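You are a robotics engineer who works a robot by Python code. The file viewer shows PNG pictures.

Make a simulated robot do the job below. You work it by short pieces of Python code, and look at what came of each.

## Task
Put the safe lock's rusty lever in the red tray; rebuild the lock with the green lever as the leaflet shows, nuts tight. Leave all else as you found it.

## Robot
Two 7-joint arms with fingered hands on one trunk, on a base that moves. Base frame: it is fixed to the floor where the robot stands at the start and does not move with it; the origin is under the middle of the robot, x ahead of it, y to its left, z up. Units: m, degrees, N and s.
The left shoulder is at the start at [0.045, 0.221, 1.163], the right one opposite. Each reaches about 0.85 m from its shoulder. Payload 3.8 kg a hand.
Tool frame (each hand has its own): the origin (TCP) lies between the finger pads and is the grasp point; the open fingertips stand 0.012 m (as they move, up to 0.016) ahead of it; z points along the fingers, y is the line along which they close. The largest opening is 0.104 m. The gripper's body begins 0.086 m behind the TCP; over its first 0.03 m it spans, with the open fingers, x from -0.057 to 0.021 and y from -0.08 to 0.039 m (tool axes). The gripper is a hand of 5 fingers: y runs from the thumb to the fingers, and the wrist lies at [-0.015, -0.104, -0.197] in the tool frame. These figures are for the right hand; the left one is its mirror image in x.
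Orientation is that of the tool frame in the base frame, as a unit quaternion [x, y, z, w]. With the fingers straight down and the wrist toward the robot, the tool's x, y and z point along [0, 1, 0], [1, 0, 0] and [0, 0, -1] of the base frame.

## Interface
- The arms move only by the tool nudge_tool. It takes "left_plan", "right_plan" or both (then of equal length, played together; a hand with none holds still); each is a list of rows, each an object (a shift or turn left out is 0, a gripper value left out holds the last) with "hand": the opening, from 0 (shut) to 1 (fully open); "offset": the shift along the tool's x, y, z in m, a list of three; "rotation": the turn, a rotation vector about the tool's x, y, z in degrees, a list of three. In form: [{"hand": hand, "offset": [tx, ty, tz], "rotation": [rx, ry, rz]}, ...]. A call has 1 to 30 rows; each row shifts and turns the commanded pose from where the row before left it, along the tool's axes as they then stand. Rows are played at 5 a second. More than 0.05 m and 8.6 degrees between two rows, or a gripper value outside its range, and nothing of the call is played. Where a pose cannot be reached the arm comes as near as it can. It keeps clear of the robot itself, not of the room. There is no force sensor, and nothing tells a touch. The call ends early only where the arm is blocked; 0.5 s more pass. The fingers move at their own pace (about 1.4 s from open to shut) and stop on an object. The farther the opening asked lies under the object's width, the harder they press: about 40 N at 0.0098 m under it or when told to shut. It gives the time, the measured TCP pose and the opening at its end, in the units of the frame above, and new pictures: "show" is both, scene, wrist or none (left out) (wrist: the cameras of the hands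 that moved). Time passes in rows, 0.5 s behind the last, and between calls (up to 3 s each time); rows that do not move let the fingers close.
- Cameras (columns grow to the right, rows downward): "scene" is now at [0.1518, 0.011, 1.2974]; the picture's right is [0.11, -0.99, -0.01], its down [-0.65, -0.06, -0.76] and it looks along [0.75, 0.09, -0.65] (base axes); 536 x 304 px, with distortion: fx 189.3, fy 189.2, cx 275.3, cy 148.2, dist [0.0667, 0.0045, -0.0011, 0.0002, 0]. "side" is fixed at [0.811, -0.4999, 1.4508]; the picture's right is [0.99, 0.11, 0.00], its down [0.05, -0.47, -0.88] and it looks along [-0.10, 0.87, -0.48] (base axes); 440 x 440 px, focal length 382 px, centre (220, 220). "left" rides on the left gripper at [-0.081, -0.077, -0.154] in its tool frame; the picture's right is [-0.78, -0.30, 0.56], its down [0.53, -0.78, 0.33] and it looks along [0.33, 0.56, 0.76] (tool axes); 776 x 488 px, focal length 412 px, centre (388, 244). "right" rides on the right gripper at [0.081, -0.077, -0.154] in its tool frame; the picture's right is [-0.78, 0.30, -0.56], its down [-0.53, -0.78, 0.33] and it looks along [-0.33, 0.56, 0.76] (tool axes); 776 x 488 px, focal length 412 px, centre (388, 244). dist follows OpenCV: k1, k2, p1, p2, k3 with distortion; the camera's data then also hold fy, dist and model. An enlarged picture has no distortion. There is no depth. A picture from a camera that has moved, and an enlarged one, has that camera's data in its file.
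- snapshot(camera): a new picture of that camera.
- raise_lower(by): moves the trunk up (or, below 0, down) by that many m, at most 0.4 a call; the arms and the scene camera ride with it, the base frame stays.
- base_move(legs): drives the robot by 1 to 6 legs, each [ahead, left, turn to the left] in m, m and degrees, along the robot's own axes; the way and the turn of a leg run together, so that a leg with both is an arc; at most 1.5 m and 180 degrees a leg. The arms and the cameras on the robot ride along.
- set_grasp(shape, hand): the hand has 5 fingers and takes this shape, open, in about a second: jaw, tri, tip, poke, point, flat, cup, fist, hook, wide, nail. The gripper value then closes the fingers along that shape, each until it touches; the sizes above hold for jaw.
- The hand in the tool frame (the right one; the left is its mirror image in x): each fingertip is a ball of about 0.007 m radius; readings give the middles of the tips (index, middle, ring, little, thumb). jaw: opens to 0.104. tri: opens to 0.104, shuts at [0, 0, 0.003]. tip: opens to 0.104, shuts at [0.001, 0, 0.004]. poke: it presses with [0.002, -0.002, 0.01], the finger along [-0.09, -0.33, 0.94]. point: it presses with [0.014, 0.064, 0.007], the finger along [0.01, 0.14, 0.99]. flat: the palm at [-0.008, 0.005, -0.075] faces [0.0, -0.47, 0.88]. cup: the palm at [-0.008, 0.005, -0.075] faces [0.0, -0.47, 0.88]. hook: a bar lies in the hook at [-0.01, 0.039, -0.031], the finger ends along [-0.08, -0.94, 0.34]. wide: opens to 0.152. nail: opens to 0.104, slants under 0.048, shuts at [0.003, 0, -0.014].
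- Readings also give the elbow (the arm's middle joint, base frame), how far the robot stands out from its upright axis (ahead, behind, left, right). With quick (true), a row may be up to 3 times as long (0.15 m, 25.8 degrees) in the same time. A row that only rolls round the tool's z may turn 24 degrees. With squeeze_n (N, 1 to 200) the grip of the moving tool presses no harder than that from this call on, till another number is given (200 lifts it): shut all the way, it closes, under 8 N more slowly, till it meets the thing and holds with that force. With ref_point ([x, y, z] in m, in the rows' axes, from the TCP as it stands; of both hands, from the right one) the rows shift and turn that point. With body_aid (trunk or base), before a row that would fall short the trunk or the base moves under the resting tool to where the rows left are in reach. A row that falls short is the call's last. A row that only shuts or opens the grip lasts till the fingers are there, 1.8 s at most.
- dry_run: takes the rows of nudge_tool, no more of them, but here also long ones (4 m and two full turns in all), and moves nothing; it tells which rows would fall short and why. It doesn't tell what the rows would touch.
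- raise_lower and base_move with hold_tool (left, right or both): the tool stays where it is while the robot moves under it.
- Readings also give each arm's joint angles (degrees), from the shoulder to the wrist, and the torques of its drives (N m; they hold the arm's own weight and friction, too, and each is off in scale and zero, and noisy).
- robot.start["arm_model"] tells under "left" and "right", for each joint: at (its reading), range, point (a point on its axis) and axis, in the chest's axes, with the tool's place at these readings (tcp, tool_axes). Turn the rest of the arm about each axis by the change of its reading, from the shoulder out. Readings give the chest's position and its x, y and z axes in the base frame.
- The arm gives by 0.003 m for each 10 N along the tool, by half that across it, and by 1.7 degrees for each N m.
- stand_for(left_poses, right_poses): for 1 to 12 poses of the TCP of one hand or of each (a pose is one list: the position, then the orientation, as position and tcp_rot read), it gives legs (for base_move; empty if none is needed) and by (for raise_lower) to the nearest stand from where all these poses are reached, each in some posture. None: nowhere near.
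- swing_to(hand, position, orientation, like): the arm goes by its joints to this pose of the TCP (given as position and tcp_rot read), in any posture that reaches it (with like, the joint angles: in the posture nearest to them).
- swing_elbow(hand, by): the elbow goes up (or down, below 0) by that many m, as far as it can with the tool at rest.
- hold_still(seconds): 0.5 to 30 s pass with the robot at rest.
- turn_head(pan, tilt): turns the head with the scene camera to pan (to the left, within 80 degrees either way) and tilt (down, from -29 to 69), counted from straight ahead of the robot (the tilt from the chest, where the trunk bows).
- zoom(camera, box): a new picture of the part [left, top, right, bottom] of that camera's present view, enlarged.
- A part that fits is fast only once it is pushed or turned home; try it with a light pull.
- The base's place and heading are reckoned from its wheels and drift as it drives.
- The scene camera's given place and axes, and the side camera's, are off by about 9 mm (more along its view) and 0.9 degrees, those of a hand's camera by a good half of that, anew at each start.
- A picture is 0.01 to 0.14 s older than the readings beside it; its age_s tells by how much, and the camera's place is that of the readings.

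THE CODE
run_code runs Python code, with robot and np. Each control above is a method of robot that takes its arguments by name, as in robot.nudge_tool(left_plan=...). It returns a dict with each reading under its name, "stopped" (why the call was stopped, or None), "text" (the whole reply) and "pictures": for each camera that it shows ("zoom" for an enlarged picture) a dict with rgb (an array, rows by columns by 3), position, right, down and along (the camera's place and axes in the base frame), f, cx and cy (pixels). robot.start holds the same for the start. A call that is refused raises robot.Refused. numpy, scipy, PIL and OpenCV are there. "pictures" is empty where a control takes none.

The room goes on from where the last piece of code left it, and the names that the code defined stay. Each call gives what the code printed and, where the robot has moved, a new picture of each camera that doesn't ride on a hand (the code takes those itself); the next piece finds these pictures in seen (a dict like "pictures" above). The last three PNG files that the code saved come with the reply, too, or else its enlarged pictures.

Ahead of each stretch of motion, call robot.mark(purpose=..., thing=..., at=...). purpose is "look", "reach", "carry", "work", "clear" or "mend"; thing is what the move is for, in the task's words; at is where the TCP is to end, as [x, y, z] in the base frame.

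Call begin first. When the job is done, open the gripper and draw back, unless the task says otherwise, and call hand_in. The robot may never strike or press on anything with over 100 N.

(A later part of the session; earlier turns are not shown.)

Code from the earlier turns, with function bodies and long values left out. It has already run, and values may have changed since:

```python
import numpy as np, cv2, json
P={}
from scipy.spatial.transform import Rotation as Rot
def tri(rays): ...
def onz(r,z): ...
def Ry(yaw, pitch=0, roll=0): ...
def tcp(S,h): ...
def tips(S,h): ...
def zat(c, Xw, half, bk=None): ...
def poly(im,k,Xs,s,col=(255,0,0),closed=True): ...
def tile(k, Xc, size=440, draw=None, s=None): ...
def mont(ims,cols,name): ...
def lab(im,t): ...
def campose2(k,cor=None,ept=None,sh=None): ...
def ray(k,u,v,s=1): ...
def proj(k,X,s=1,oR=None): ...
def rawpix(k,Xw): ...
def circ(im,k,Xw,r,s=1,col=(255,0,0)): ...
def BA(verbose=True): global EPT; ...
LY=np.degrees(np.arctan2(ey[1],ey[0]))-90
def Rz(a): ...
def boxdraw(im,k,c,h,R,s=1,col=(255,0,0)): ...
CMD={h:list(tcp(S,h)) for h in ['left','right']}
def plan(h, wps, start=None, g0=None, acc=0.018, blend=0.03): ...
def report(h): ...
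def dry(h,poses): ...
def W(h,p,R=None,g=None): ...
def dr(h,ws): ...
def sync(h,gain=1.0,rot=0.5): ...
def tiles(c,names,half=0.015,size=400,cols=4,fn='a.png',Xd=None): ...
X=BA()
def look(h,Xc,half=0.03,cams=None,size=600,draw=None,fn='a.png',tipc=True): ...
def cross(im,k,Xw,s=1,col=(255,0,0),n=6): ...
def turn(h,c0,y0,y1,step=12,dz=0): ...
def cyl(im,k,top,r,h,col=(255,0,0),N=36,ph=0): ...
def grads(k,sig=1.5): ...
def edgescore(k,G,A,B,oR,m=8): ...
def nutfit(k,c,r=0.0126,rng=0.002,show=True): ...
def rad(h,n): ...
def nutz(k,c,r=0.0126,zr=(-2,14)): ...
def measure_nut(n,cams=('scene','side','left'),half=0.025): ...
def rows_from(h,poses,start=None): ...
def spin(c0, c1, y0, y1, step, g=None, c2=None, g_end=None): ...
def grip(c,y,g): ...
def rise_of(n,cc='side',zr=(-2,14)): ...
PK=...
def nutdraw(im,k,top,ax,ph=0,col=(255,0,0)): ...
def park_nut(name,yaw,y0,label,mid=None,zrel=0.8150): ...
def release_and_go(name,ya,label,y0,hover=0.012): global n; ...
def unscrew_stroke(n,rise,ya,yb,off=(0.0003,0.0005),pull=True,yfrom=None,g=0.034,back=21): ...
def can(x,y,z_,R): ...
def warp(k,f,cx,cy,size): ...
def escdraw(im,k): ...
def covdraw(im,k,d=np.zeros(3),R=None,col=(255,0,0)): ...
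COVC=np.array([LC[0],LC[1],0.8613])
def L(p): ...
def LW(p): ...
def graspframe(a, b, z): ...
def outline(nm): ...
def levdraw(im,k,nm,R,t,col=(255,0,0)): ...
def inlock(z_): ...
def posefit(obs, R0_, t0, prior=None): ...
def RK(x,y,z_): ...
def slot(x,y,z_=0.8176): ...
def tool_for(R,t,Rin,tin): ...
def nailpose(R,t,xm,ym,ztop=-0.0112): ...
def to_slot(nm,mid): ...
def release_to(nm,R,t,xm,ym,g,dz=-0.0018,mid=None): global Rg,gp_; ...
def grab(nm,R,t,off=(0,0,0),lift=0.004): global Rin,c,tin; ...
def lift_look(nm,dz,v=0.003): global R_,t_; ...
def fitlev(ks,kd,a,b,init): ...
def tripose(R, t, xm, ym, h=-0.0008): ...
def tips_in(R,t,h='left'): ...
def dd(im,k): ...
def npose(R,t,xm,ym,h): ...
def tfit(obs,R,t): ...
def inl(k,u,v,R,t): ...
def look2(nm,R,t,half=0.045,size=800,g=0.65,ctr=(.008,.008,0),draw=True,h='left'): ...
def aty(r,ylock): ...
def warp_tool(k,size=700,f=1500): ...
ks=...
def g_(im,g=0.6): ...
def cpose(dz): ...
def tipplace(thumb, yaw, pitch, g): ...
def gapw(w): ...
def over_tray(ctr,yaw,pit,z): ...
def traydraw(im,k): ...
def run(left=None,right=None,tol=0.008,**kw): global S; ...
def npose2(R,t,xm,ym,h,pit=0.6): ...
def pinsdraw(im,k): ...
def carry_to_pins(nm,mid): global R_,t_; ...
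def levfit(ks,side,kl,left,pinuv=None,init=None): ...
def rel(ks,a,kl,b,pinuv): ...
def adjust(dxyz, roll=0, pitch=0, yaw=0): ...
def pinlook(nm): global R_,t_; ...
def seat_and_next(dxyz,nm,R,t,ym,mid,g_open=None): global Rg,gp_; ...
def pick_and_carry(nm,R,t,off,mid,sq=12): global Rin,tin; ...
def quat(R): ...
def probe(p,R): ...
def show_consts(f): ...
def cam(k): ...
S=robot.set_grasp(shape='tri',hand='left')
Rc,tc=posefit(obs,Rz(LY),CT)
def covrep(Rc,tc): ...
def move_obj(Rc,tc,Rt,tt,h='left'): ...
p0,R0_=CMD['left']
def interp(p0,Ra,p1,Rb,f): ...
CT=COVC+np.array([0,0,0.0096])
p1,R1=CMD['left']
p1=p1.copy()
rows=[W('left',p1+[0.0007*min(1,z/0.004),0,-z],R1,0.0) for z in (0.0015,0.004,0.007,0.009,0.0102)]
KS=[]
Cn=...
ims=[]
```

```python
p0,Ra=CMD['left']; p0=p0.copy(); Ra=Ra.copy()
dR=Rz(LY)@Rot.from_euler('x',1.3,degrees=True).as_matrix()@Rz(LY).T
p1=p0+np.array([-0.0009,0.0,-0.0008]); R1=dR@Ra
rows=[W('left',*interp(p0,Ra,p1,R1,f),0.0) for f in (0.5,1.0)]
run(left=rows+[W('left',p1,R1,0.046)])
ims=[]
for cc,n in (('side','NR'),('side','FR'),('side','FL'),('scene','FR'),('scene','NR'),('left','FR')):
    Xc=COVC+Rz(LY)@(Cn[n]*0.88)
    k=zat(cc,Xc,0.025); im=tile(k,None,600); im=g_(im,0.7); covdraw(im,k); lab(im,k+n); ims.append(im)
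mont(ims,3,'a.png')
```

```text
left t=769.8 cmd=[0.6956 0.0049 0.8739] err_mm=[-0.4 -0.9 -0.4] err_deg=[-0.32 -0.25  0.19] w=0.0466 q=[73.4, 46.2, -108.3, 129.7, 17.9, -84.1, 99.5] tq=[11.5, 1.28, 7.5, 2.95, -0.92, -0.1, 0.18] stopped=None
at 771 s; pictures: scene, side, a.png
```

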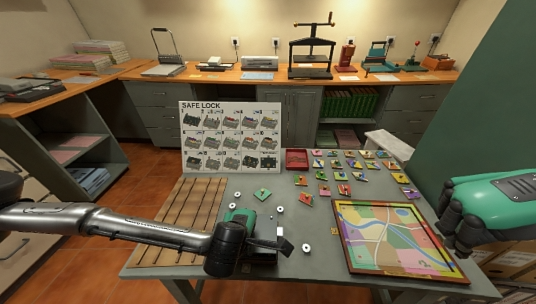

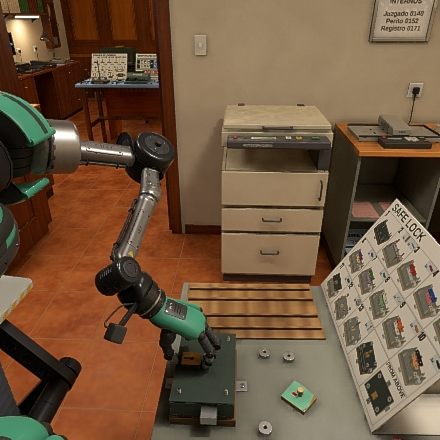

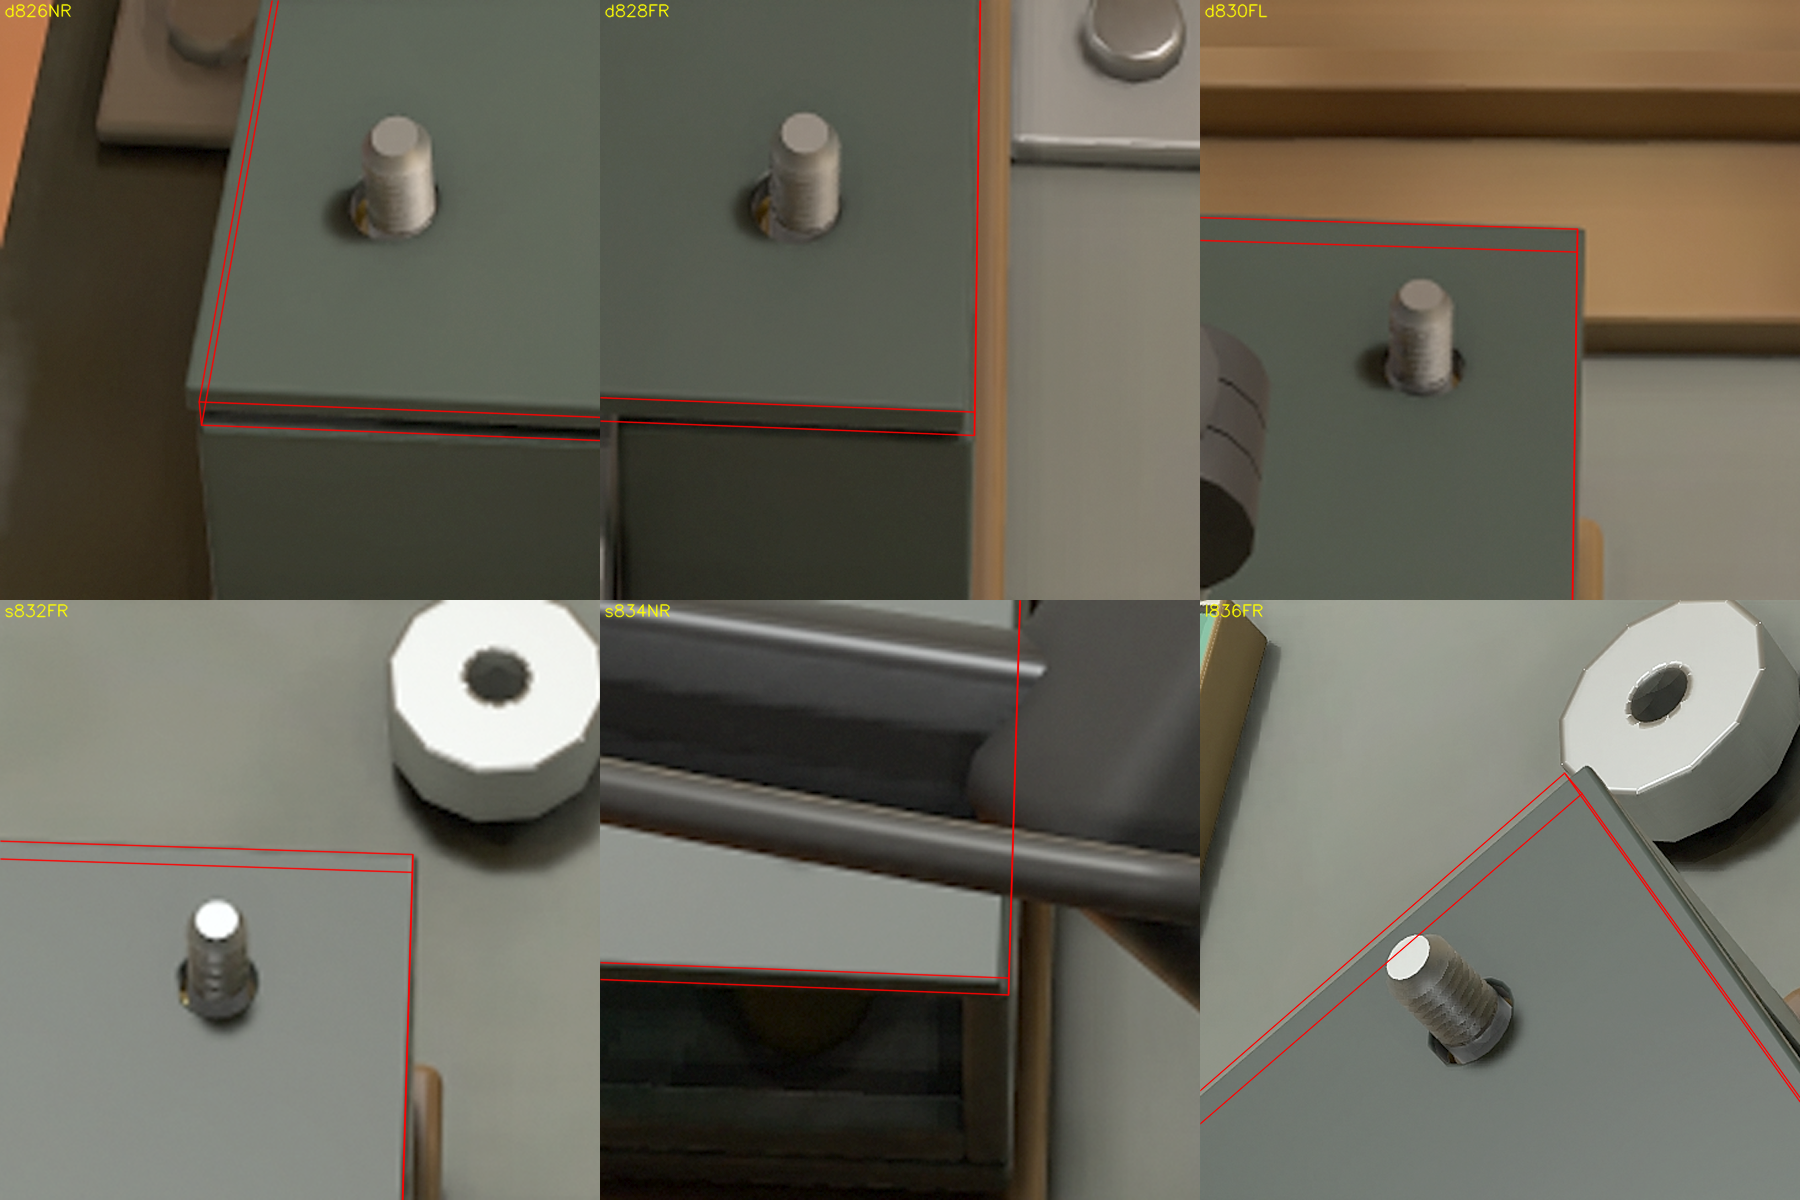

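```python
def crop_at(k,Xc,half=0.025,size=450):
    p=P[k]; uv=proj(k,Xc); u,v=uv[0],uv[1]
    o,R=campose2(k); dz=(Xc-o)@R[:,2]; s=size/(2*half*p['f']/dz)
    M=np.array([[s,0,size/2-s*u],[0,s,size/2-s*v]])
    return cv2.warpAffine(np.asarray(p['rgb']).astype(np.uint8),M,(size,size),flags=cv2.INTER_CUBIC)
Xc=COVC+Rz(LY)@np.array([-0.03,-0.0828,0])
c=[]
for k in P:
    if k[0]=='d' and k[1:].isdigit():
        p=P[k]
        try: uv=proj(k,Xc)
        except Exception as e: continue
        Hh,Ww=p['rgb'].shape[:2]
        if p['f']>1200 and 20<uv[0]<Ww-20 and 20<uv[1]<Hh-20: c.append((k,int(p['f'])))
print(c)
```

```text
[('d1', 1526), ('d305', 4241), ('d358', 5552), ('d376', 1991), ('d616', 2929), ('d803', 3094), ('d808', 3123), ('d812', 3151), ('d814', 7897), ('d826', 7897)]
at 771 s; pictures: none, as the robot has not moved
```

```python
ims=[]
for k in ('d305','d358','d376','d826'):
    im=g_(crop_at(k,Xc,0.035,800),0.6); lab(im,k); ims.append(im)
mont(ims,2,'a.png')
k=zat('side',COVC+Rz(LY)@np.array([0,-0.07,-0.01]),0.07); im=g_(tile(k,None,1200),0.6); mont([im],1,'b.png')
```

```text
at 773 s; pictures: a.png, b.png
```

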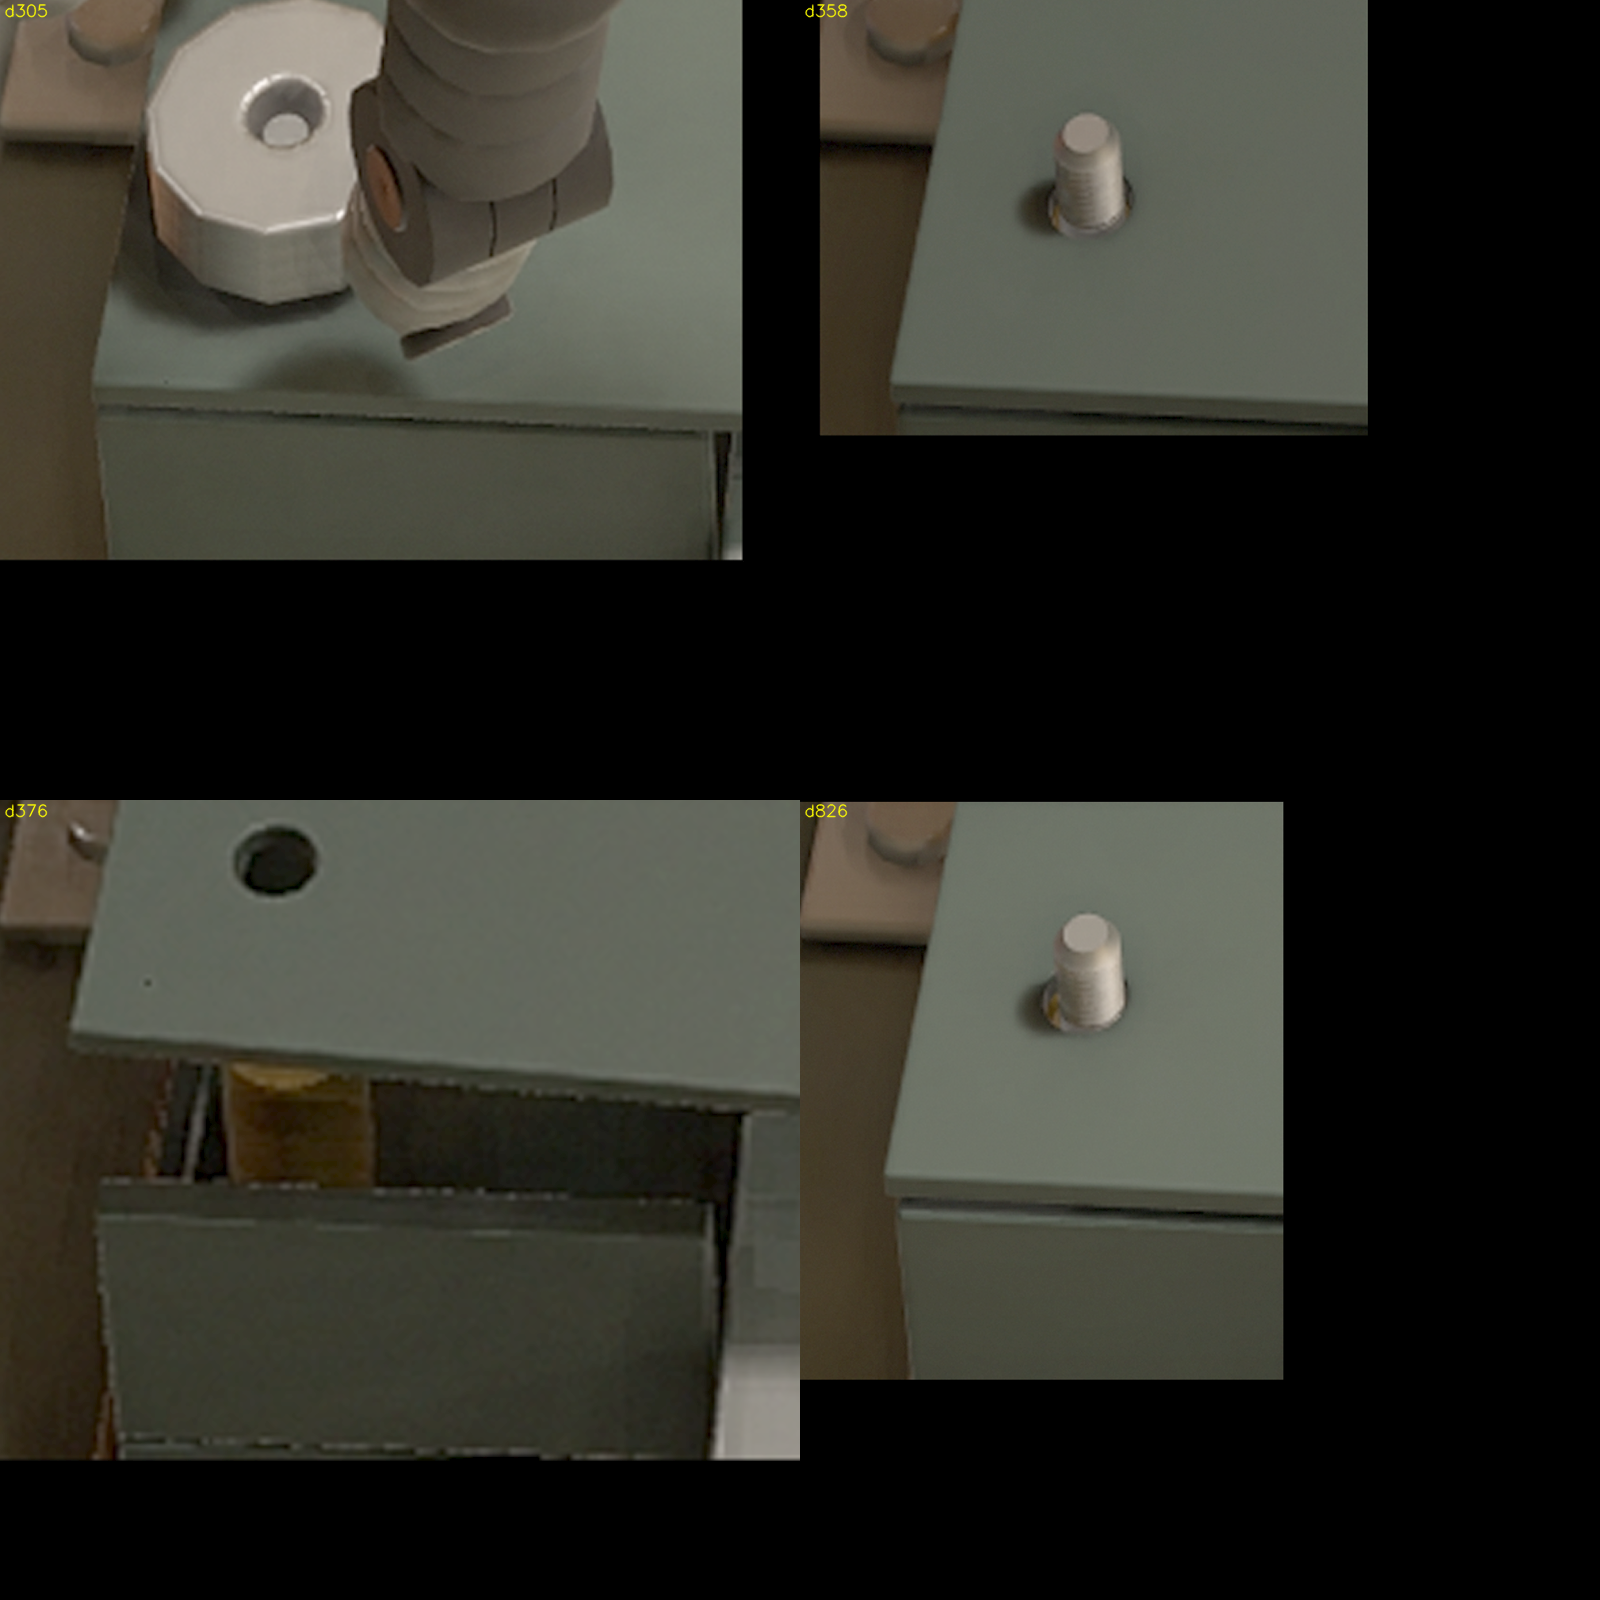

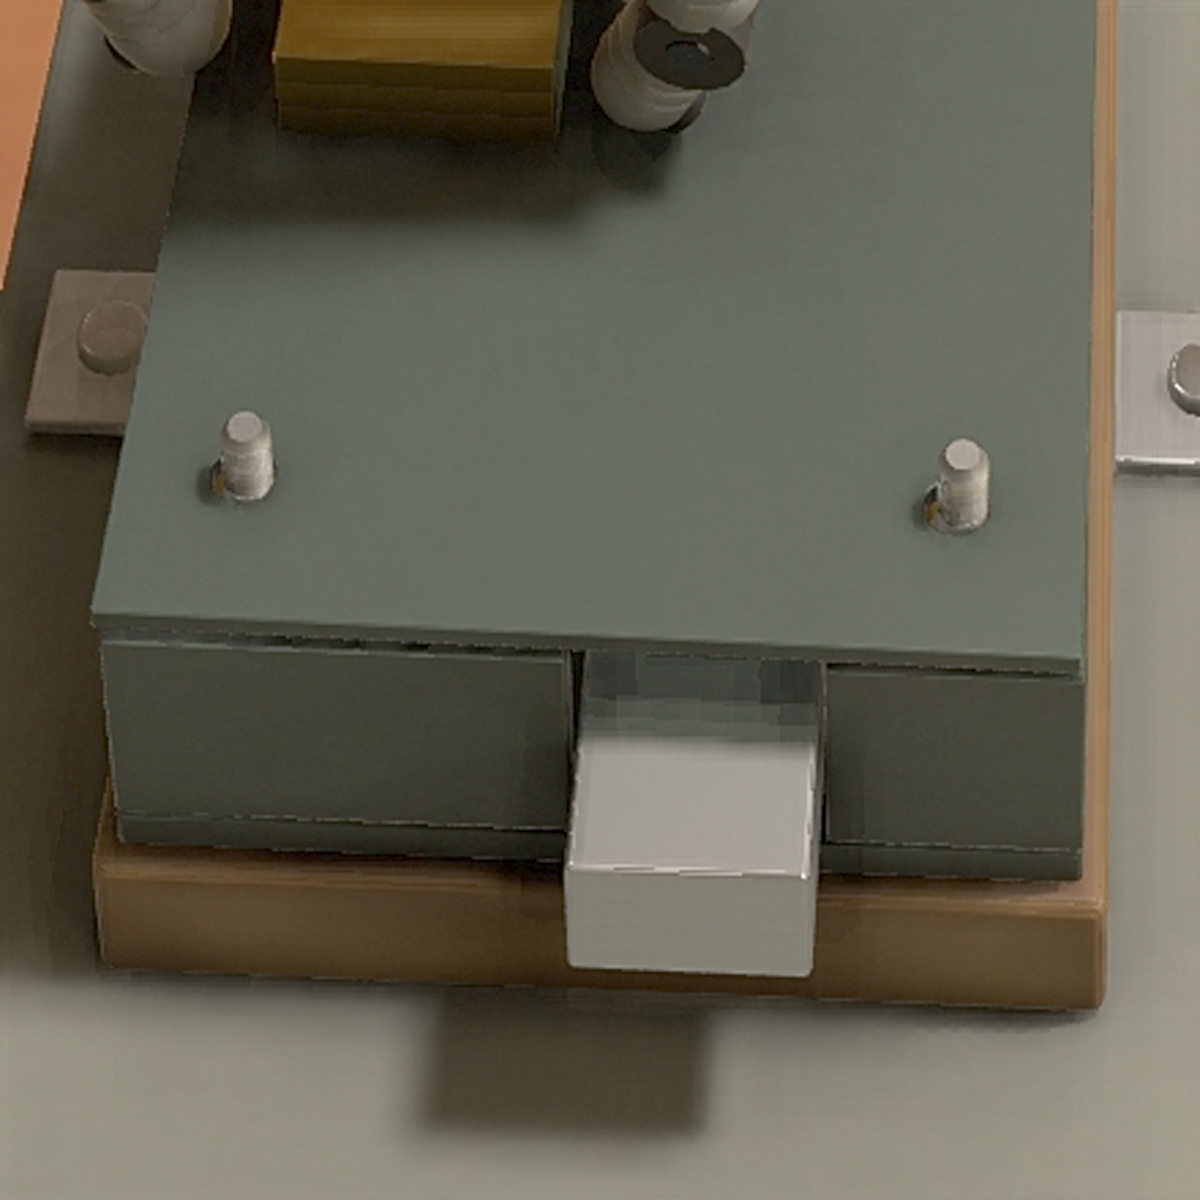

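```python
print(PK)
NT={'nFL':np.array([0.839,0.098,0.8138]),'nNL':np.array([0.8914,0.0921,0.8138]),'nFR':np.array([0.842,-0.075,0.8138]),'nNR':np.array([0.72,-0.161,0.8138])}
ims=[];KK={}
for cc in ('scene','side'):
    for n in NT:
        k=zat(cc,NT[n],0.022); im=tile(k,None,450); KK[n,cc]=k; cross(im,k,NT[n]); lab(im,k+n); ims.append(im)
mont(ims,4,'a.png'); print(KK)
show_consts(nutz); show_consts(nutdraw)
```

```text
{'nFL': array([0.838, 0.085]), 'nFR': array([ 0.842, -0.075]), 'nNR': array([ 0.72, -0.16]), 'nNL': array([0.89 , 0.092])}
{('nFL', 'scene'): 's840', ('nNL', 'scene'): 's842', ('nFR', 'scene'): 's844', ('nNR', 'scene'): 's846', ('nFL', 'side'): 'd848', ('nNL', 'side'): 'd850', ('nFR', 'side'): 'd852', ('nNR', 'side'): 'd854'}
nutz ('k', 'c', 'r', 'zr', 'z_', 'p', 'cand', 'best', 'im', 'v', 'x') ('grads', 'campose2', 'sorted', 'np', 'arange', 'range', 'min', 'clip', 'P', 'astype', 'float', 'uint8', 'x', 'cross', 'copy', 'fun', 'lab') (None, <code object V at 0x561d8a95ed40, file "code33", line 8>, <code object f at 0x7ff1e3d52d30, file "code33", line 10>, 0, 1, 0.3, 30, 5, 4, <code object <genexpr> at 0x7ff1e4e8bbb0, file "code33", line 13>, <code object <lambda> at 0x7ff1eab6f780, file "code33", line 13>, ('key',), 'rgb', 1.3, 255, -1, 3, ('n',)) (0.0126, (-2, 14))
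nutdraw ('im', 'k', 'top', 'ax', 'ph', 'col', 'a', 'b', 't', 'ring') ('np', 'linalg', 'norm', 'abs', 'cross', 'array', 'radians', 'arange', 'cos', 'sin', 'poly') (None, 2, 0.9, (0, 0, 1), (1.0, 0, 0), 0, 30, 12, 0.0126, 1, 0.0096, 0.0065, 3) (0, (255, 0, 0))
at 776 s; pictures: a.png
```

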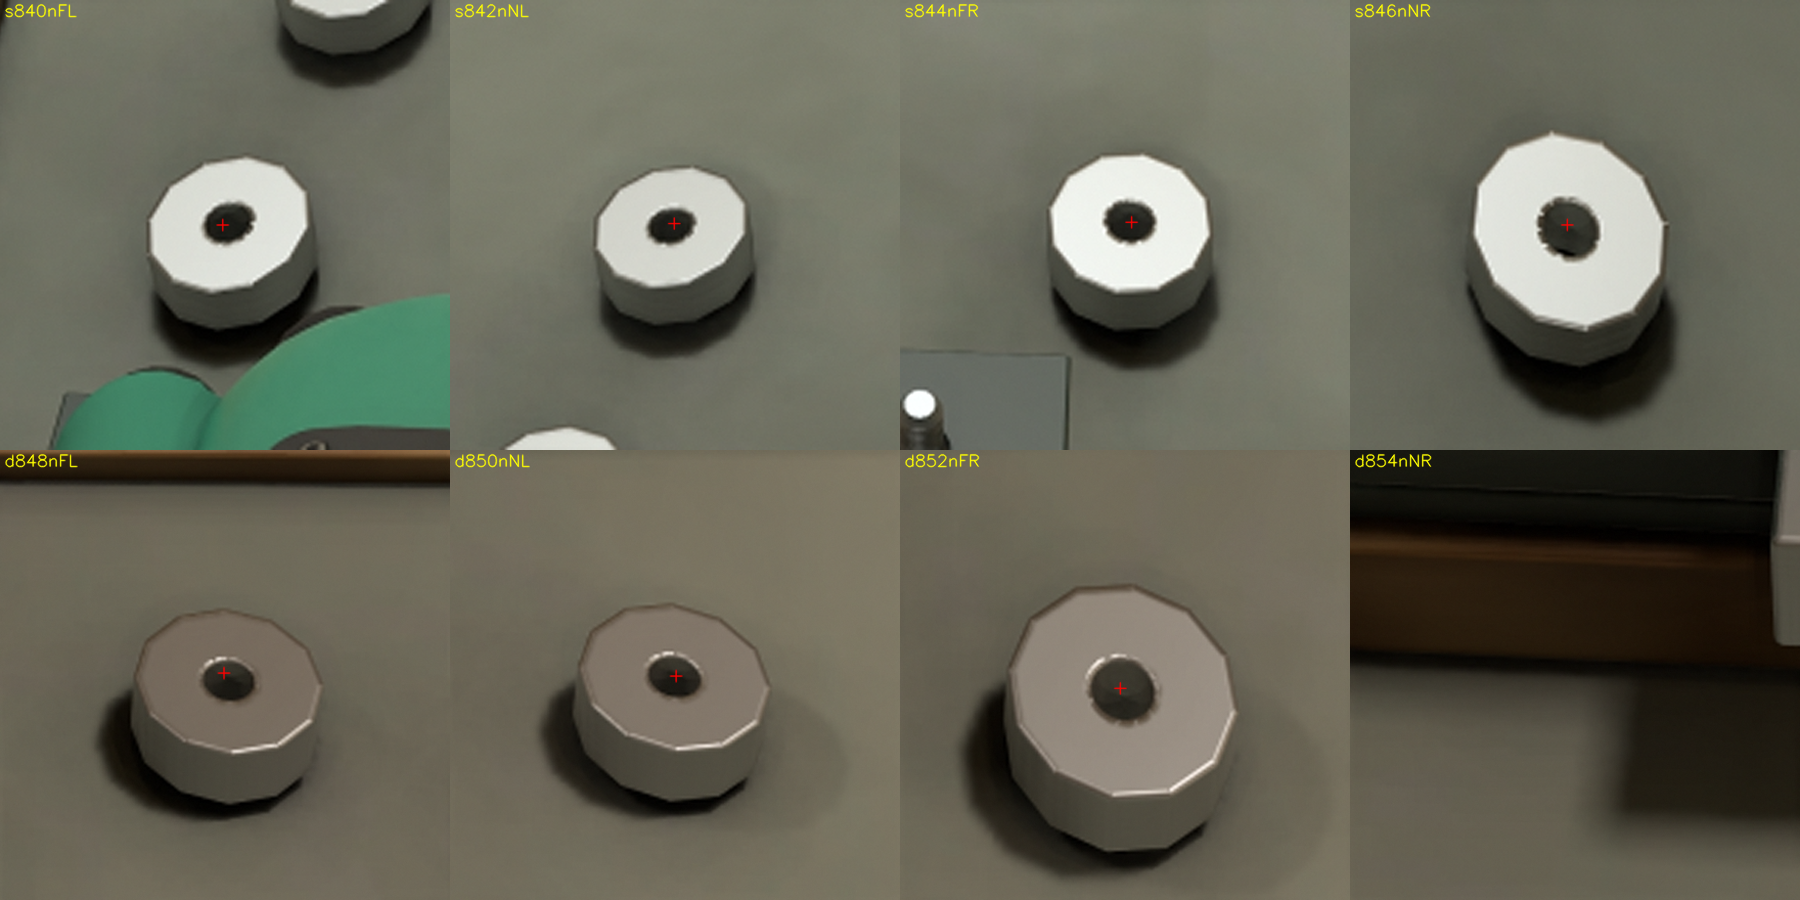

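```python
px={'nFL':((229,223),(228,229)),'nNL':((221,226),(224,225)),'nFR':((230,221),(222,238)),'nNR':((219,229),None)}
for n,(a,b) in px.items():
    r1=ray(KK[n,'scene'],*a); q=[onz(r1,0.8138)]
    if b: r2=ray(KK[n,'side'],*b); q.append(onz(r2,0.8138)); print(n,tri([r1,r2]))
    NT[n]=np.mean(q,axis=0); print(n,np.round(q,4))
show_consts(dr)
c=NT['nFR']; s=X['nFR']
for yw in (50,72):
    print(yw); dr('left',[(np.array([0.70,0.005,0.91]),Ry(LY)),(np.array([c[0],c[1],0.90]),Ry(yw)),(np.array([c[0],c[1],0.8145]),Ry(yw)),(np.array([c[0],c[1],0.90]),Ry(yw)),(np.array([s[0],s[1],0.895]),Ry(72)),(np.array([s[0],s[1],0.877]),Ry(72)),(np.array([s[0],s[1],0.877]),Ry(-70)),(np.array([s[0],s[1],0.877]),Ry(-217))])
```

```text
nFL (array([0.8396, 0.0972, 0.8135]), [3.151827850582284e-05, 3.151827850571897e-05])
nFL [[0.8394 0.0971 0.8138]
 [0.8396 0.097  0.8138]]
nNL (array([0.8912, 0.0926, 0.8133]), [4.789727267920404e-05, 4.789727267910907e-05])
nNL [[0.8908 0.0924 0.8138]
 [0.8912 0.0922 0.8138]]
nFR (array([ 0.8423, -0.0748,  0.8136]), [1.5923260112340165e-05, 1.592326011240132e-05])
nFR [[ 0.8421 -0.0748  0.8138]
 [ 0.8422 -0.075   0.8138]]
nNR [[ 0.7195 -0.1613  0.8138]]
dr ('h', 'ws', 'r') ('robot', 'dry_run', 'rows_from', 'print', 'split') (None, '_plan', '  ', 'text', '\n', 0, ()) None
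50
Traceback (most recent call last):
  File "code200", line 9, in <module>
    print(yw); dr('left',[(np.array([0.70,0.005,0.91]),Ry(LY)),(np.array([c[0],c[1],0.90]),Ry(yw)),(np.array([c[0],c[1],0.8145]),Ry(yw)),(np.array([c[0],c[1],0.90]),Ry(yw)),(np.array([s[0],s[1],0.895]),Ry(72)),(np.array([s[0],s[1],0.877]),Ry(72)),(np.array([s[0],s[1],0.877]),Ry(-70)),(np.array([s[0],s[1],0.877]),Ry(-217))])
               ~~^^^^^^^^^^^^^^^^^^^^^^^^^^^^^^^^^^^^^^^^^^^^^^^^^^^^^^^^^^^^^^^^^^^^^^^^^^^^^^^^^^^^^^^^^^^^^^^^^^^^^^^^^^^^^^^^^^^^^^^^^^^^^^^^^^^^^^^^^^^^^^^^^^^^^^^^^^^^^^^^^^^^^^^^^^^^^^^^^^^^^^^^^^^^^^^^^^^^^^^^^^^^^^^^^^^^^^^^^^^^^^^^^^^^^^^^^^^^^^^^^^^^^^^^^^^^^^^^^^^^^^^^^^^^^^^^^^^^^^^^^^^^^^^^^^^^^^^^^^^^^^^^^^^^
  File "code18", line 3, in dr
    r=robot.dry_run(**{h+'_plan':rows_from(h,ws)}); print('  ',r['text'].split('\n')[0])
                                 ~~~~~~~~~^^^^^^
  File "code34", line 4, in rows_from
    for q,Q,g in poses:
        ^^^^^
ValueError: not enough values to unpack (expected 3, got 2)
at 776 s; pictures: none, as the robot has not moved
```

```python
def G3(x,y,z,yw,g=0.3): return (np.array([x,y,z]),Ry(yw),g)
for yw in (40,72):
    print(yw); dr('left',[G3(0.70,0.005,0.91,LY),G3(c[0],c[1],0.90,yw),G3(c[0],c[1],0.8145,yw),G3(c[0],c[1],0.90,yw),G3(s[0],s[1],0.895,72),G3(s[0],s[1],0.877,72),G3(s[0],s[1],0.877,-20),G3(s[0],s[1],0.877,-120),G3(s[0],s[1],0.877,-217)])
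```

```text
40
   every row is in reach
72
   every row is in reach
at 778 s; pictures: scene, side
```

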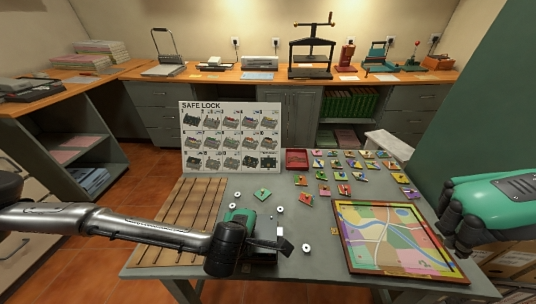

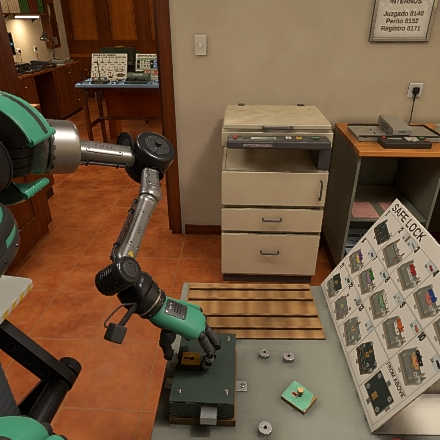

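```python
n='nFR'; c=NT[n]; yw=40
robot.mark(purpose='reach',thing='far-right nut',at=[float(c[0]),float(c[1]),0.8145])
p0=CMD['left'][0].copy()
run(left=plan('left',[(p0+[0,0,0.018],Ry(LY),0.046,0.012),(np.array([0.73,-0.015,0.908]),Ry(14),0.042,0.035),(np.array([c[0]-0.005,c[1]+0.002,0.895]),Ry(yw),0.036,0.04),(np.array([c[0],c[1],0.84]),Ry(yw),0.036,0.03),(np.array([c[0],c[1],0.8147]),Ry(yw),0.036,0.01)],blend=0.02))
T=tips(S,'left')[[0,1,4]]; print(np.round((T-c)*1000,1), np.round(np.linalg.norm((T-c)[:,:2],axis=1)*1000,1))
look('left',c,half=0.035,cams=('scene','side','left'),size=600)
```

```text
left t=781.0 cmd=[ 0.8422 -0.0749  0.8147] err_mm=[ 0.7  1.8 -1.4] err_deg=[ 0.01 -0.26 -0.16] w=0.036 q=[67.3, 11.2, -96.6, 74.4, 32.9, -86.8, 114.6] tq=[15.58, -0.15, 7.35, 1.64, -0.89, -0.1, 0.22] stopped=None
[[ 25.4  11.1  -3.7]
 [ 14.3  24.6  -4. ]
 [-19.1 -15.1  -3. ]] [27.7 28.4 24.4]
at 782 s; pictures: scene, side, a.png
```

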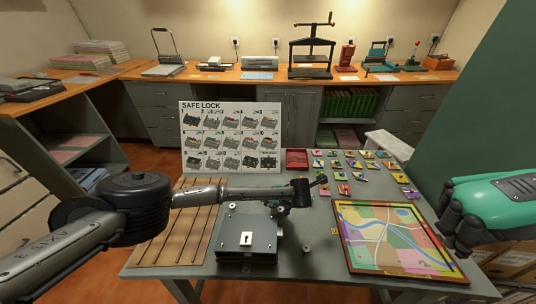

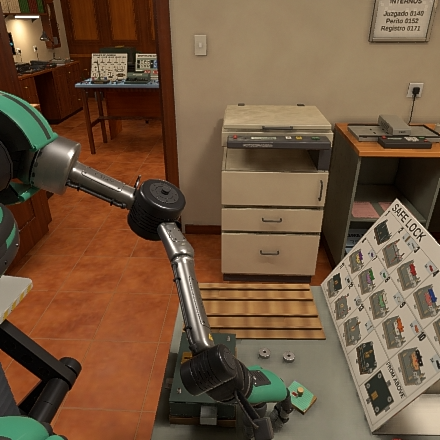

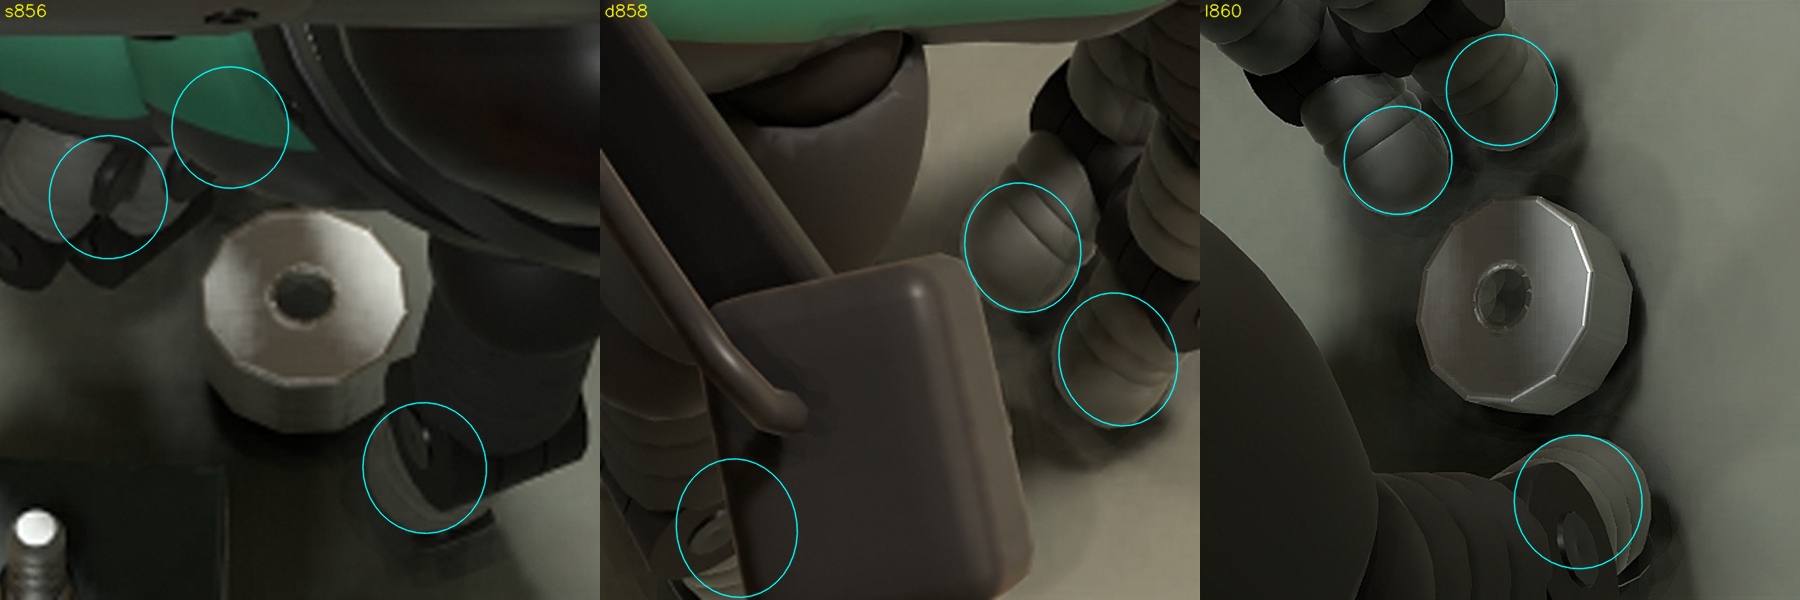

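```python
def pick_and_hover(n,yw,y0,label,dxy=(0,0),dz=-0.0008,mid=None,zh=0.8868,off=(0,0)):
    p=CMD['left'][0]+np.array([dxy[0],dxy[1],dz]); R=Ry(yw)
    run(left=[W('left',p,R,0.030),W('left',p,R,0.0)],squeeze_n=8)
    T=tips(S,'left')[[0,1,4]]; print(np.round((T-NT[n])*1000,1))
    s=X[n]+np.array([off[0],off[1],0])
    robot.mark(purpose='carry',thing=label,at=[float(s[0]),float(s[1]),0.877])
    w=[(p+[0,0,0.012],R,0.0,0.007),(np.array([p[0],p[1],0.895]),Ry(yw+0.35*(y0-yw)),0.0,0.03)]
    if mid is not None: w.append((np.array(mid),Ry(yw+0.7*(y0-yw)),0.0,0.035))
    w+=[(np.array([s[0],s[1],0.900]),Ry(y0),0.0,0.03),(np.array([s[0],s[1],zh]),Ry(y0),0.0,0.007)]
    run(left=plan('left',w,blend=0.018))
def look_stud(n,z=0.008,half=0.03,top=None):
    ims=[];ks=[]
    for cc in ('scene','side','left'):
        Xc=X[n]+[0,0,z]
        k=zat(cc,Xc,half); im=g_(tile(k,None,600),0.75); 
        cross(im,k,X[n]+[0,0,-0.003]); poly(im,k,[X[n]+[0,0,-0.0126],X[n]+[0,0,0.02]],(0,255,0))
        if top is not None: nutdraw(im,k,top,np.array([0,0,1.0]))
        lab(im,k); ims.append(im); ks.append(k)
    mont(ims,3,'a.png'); return ks
pick_and_hover('nFR',40,72,'far-right nut',dxy=(-0.0006,-0.0010))
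ks=look_stud('nFR'); print(ks)
```

```text
left t=785.0 cmd=[ 0.8416 -0.0759  0.8139] err_mm=[ 0.7  0.8 -1.2] err_deg=[-0.1  -0.21 -0.16] w=0.0198 q=[67.2, 11.1, -96.6, 74.5, 32.8, -86.9, 114.8] tq=[15.67, -0.62, 7.59, 1.39, -0.77, -0.15, 0.18] stopped=None
[[ 17.4   2.2  -4.8]
 [  5.9  16.9  -4.4]
 [-15.  -13.   -3.7]]
left t=787.7 cmd=[ 0.7706 -0.0523  0.8868] err_mm=[-2.3  1.  -0.7] err_deg=[ 0.1  -0.13  0.17] w=0.0163 q=[74.6, 13.7, -96.0, 88.3, 52.8, -111.4, 147.7] tq=[16.35, 0.09, 8.88, 1.45, -0.4, -0.51, 0.21] stopped=None
Traceback (most recent call last):
  File "code203", line 21, in <module>
    ks=look_stud('nFR'); print(ks)
  File "code203", line 16, in look_stud
    cross(im,k,X[n]+[0,0,-0.003]); poly(im,k,[X[n]+[0,0,-0.0126],X[n]+[0,0,0.02]],(0,255,0))
                                   ~~~~^^^^^^^^^^^^^^^^^^^^^^^^^^^^^^^^^^^^^^^^^^^^^^^^^^^^^
  File "code15", line 25, in poly
    uv=proj(k,np.array(Xs),s); cv2.polylines(im,[np.round(uv*16).astype(np.int32)],closed,col,1,cv2.LINE_AA,4)
  File "code16", line 24, in proj
    return np.stack([(p['cx']+p['f']*d[...,0]/d[...,2])*s-.5,(p['cy']+p['f']*d[...,1]/d[...,2])*s-.5],-1)
                     ~~~~~~~~~~~~~~~~~~~~~~~~~~~~~~~~~~^~
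ValueError: operands could not be broadcast together with shapes (2,) (3,)
at 788 s; pictures: scene, side, 1324_zoom.png
```

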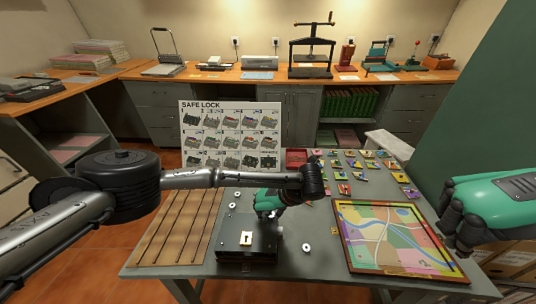

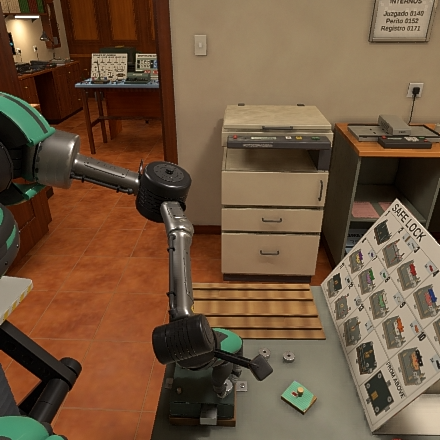

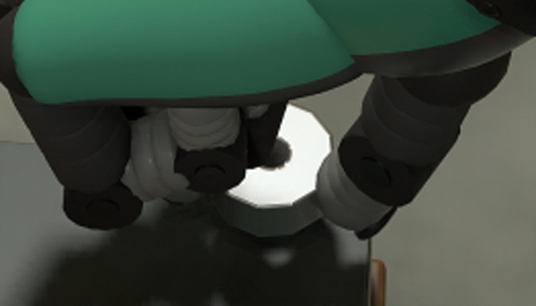

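```python
def look_stud(n,z=0.008,half=0.03,top=None,cams=('scene','side','left')):
    ims=[];ks=[]
    for cc in cams:
        Xc=X[n]+[0,0,z]
        k=zat(cc,Xc,half); im=g_(tile(k,None,600),0.75); 
        cross(im,k,X[n]+[0,0,-0.003]); poly(im,k,[X[n]+[0,0,-0.0126],X[n]+[0,0,0.02]],col=(0,255,0))
        if top is not None: nutdraw(im,k,top,np.array([0,0,1.0]))
        lab(im,k); ims.append(im); ks.append(k)
    mont(ims,3,'a.png'); return ks
ks=look_stud('nFR',top=X['nFR']+[0,0,0.0129]); print(ks)
```

```text
Traceback (most recent call last):
  File "code204", line 10, in <module>
    ks=look_stud('nFR',top=X['nFR']+[0,0,0.0129]); print(ks)
  File "code204", line 6, in look_stud
    cross(im,k,X[n]+[0,0,-0.003]); poly(im,k,[X[n]+[0,0,-0.0126],X[n]+[0,0,0.02]],col=(0,255,0))
                                   ~~~~^^^^^^^^^^^^^^^^^^^^^^^^^^^^^^^^^^^^^^^^^^^^^^^^^^^^^^^^^
TypeError: poly() missing 1 required positional argument: 's'
at 790 s; pictures: 1327_zoom.png
```

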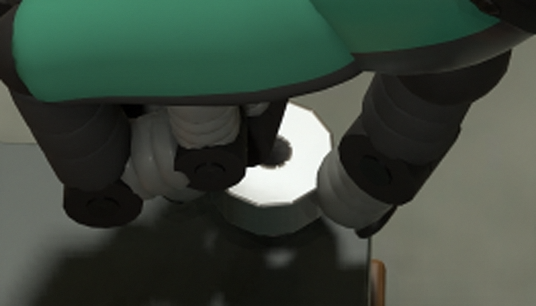

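```python
def look_stud(n,z=0.008,half=0.03,top=None,cams=('scene','side','left')):
    ims=[];ks=[]
    for cc in cams:
        Xc=X[n]+[0,0,z]
        k=zat(cc,Xc,half); im=np.ascontiguousarray(g_(tile(k,None,600),0.75))
        cross(im,k,X[n]+[0,0,-0.003]); poly(im,k,[X[n]+[0,0,-0.0126],X[n]+[0,0,0.02]],1,(0,255,0))
        if top is not None: nutdraw(im,k,top,np.array([0,0,1.0]))
        lab(im,k); ims.append(im); ks.append(k)
    mont(ims,3,'a.png'); return ks
ks=look_stud('nFR',top=X['nFR']+[0,0,0.0129]); print(ks)
```

```text
['s866', 'd868', 'l870']
at 792 s; pictures: a.png
```

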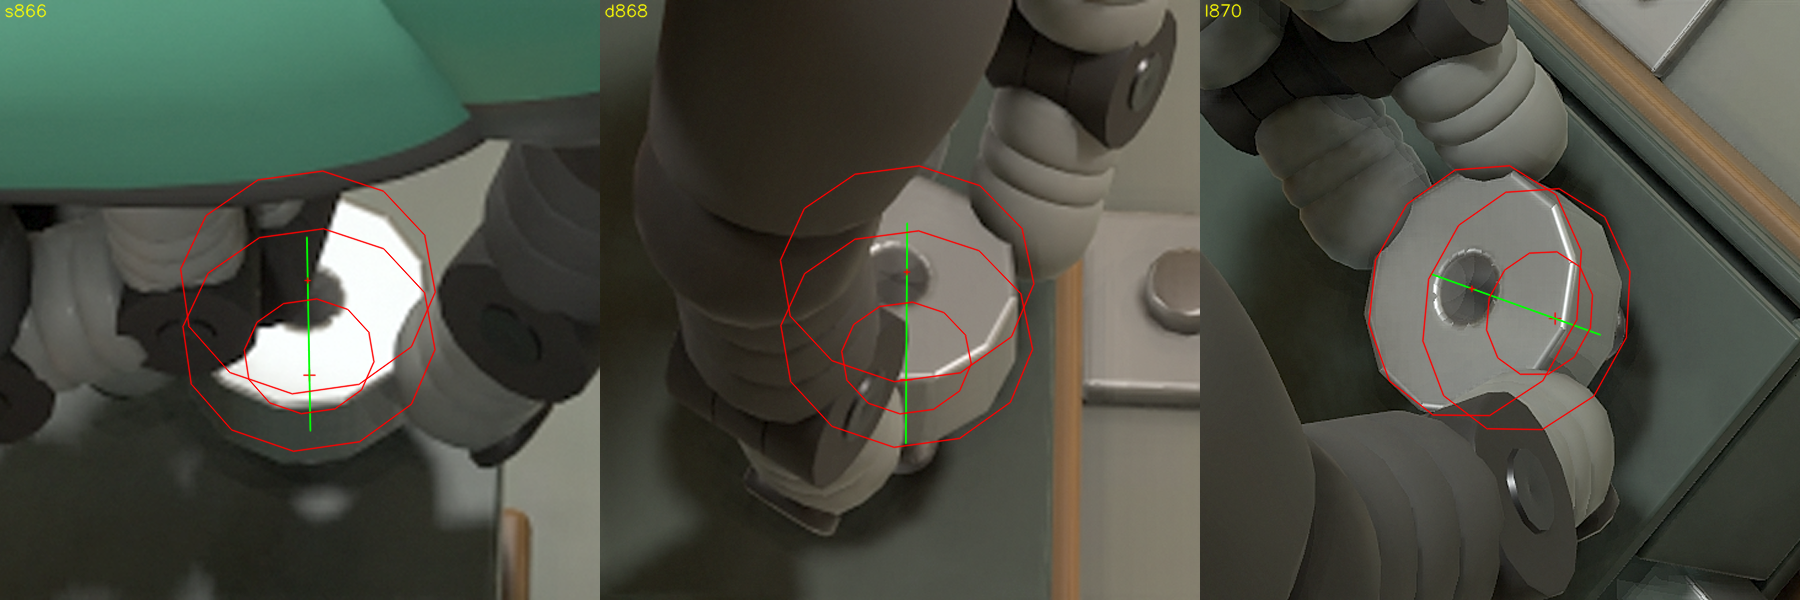

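```python
def nut_tri(n,ks,pts):
    rs=[ray(k,*p) for k,p in zip(ks,pts) if p is not None]
    q,res=tri(rs); print('all',np.round((q-X[n])*1000,1),np.round(np.array(res)*1000,2))
    if pts[0] is not None and pts[1] is not None:
        q2,res=tri(rs[:2]); print('scene+side',np.round((q2-X[n])*1000,1),np.round(np.array(res)*1000,2))
    p,R=tcp(S,'left'); print('in tool',np.round((q-p)@R*1000,1))
    return q
q=nut_tri('nFR',ks,[(309,298),(294,274),(267,289)])
```

```text
all [-1.1  0.2 12.1] [0.62 0.2  0.7 ]
scene+side [-1.4 -0.2 12.3] [0.24 0.24]
in tool [-1.4 -0.4  0.1]
at 792 s; pictures: none, as the robot has not moved
```

```python
p=CMD['left'][0].copy(); R=CMD['left'][1].copy()
p1=p+[0.0011,0,0]
run(left=[W('left',p1+[0,0,-z],R,0.0) for z in (0.0005,0.002,0.004,0.006,0.008,0.0092)])
ks=look_stud('nFR',z=0.003,top=X['nFR']+[0,0,0.003]); print(ks)
```

```text
left t=795.8 cmd=[ 0.7717 -0.0523  0.8776] err_mm=[-1.6  1.1 -0.4] err_deg=[ 0.1  -0.13  0.17] w=0.0164 q=[73.9, 13.1, -96.3, 86.9, 52.1, -110.5, 147.3] tq=[15.36, -0.02, 8.28, 1.51, -0.55, -0.31, 0.23] stopped=None
['s872', 'd874', 'l876']
at 796 s; pictures: scene, side, a.png
```

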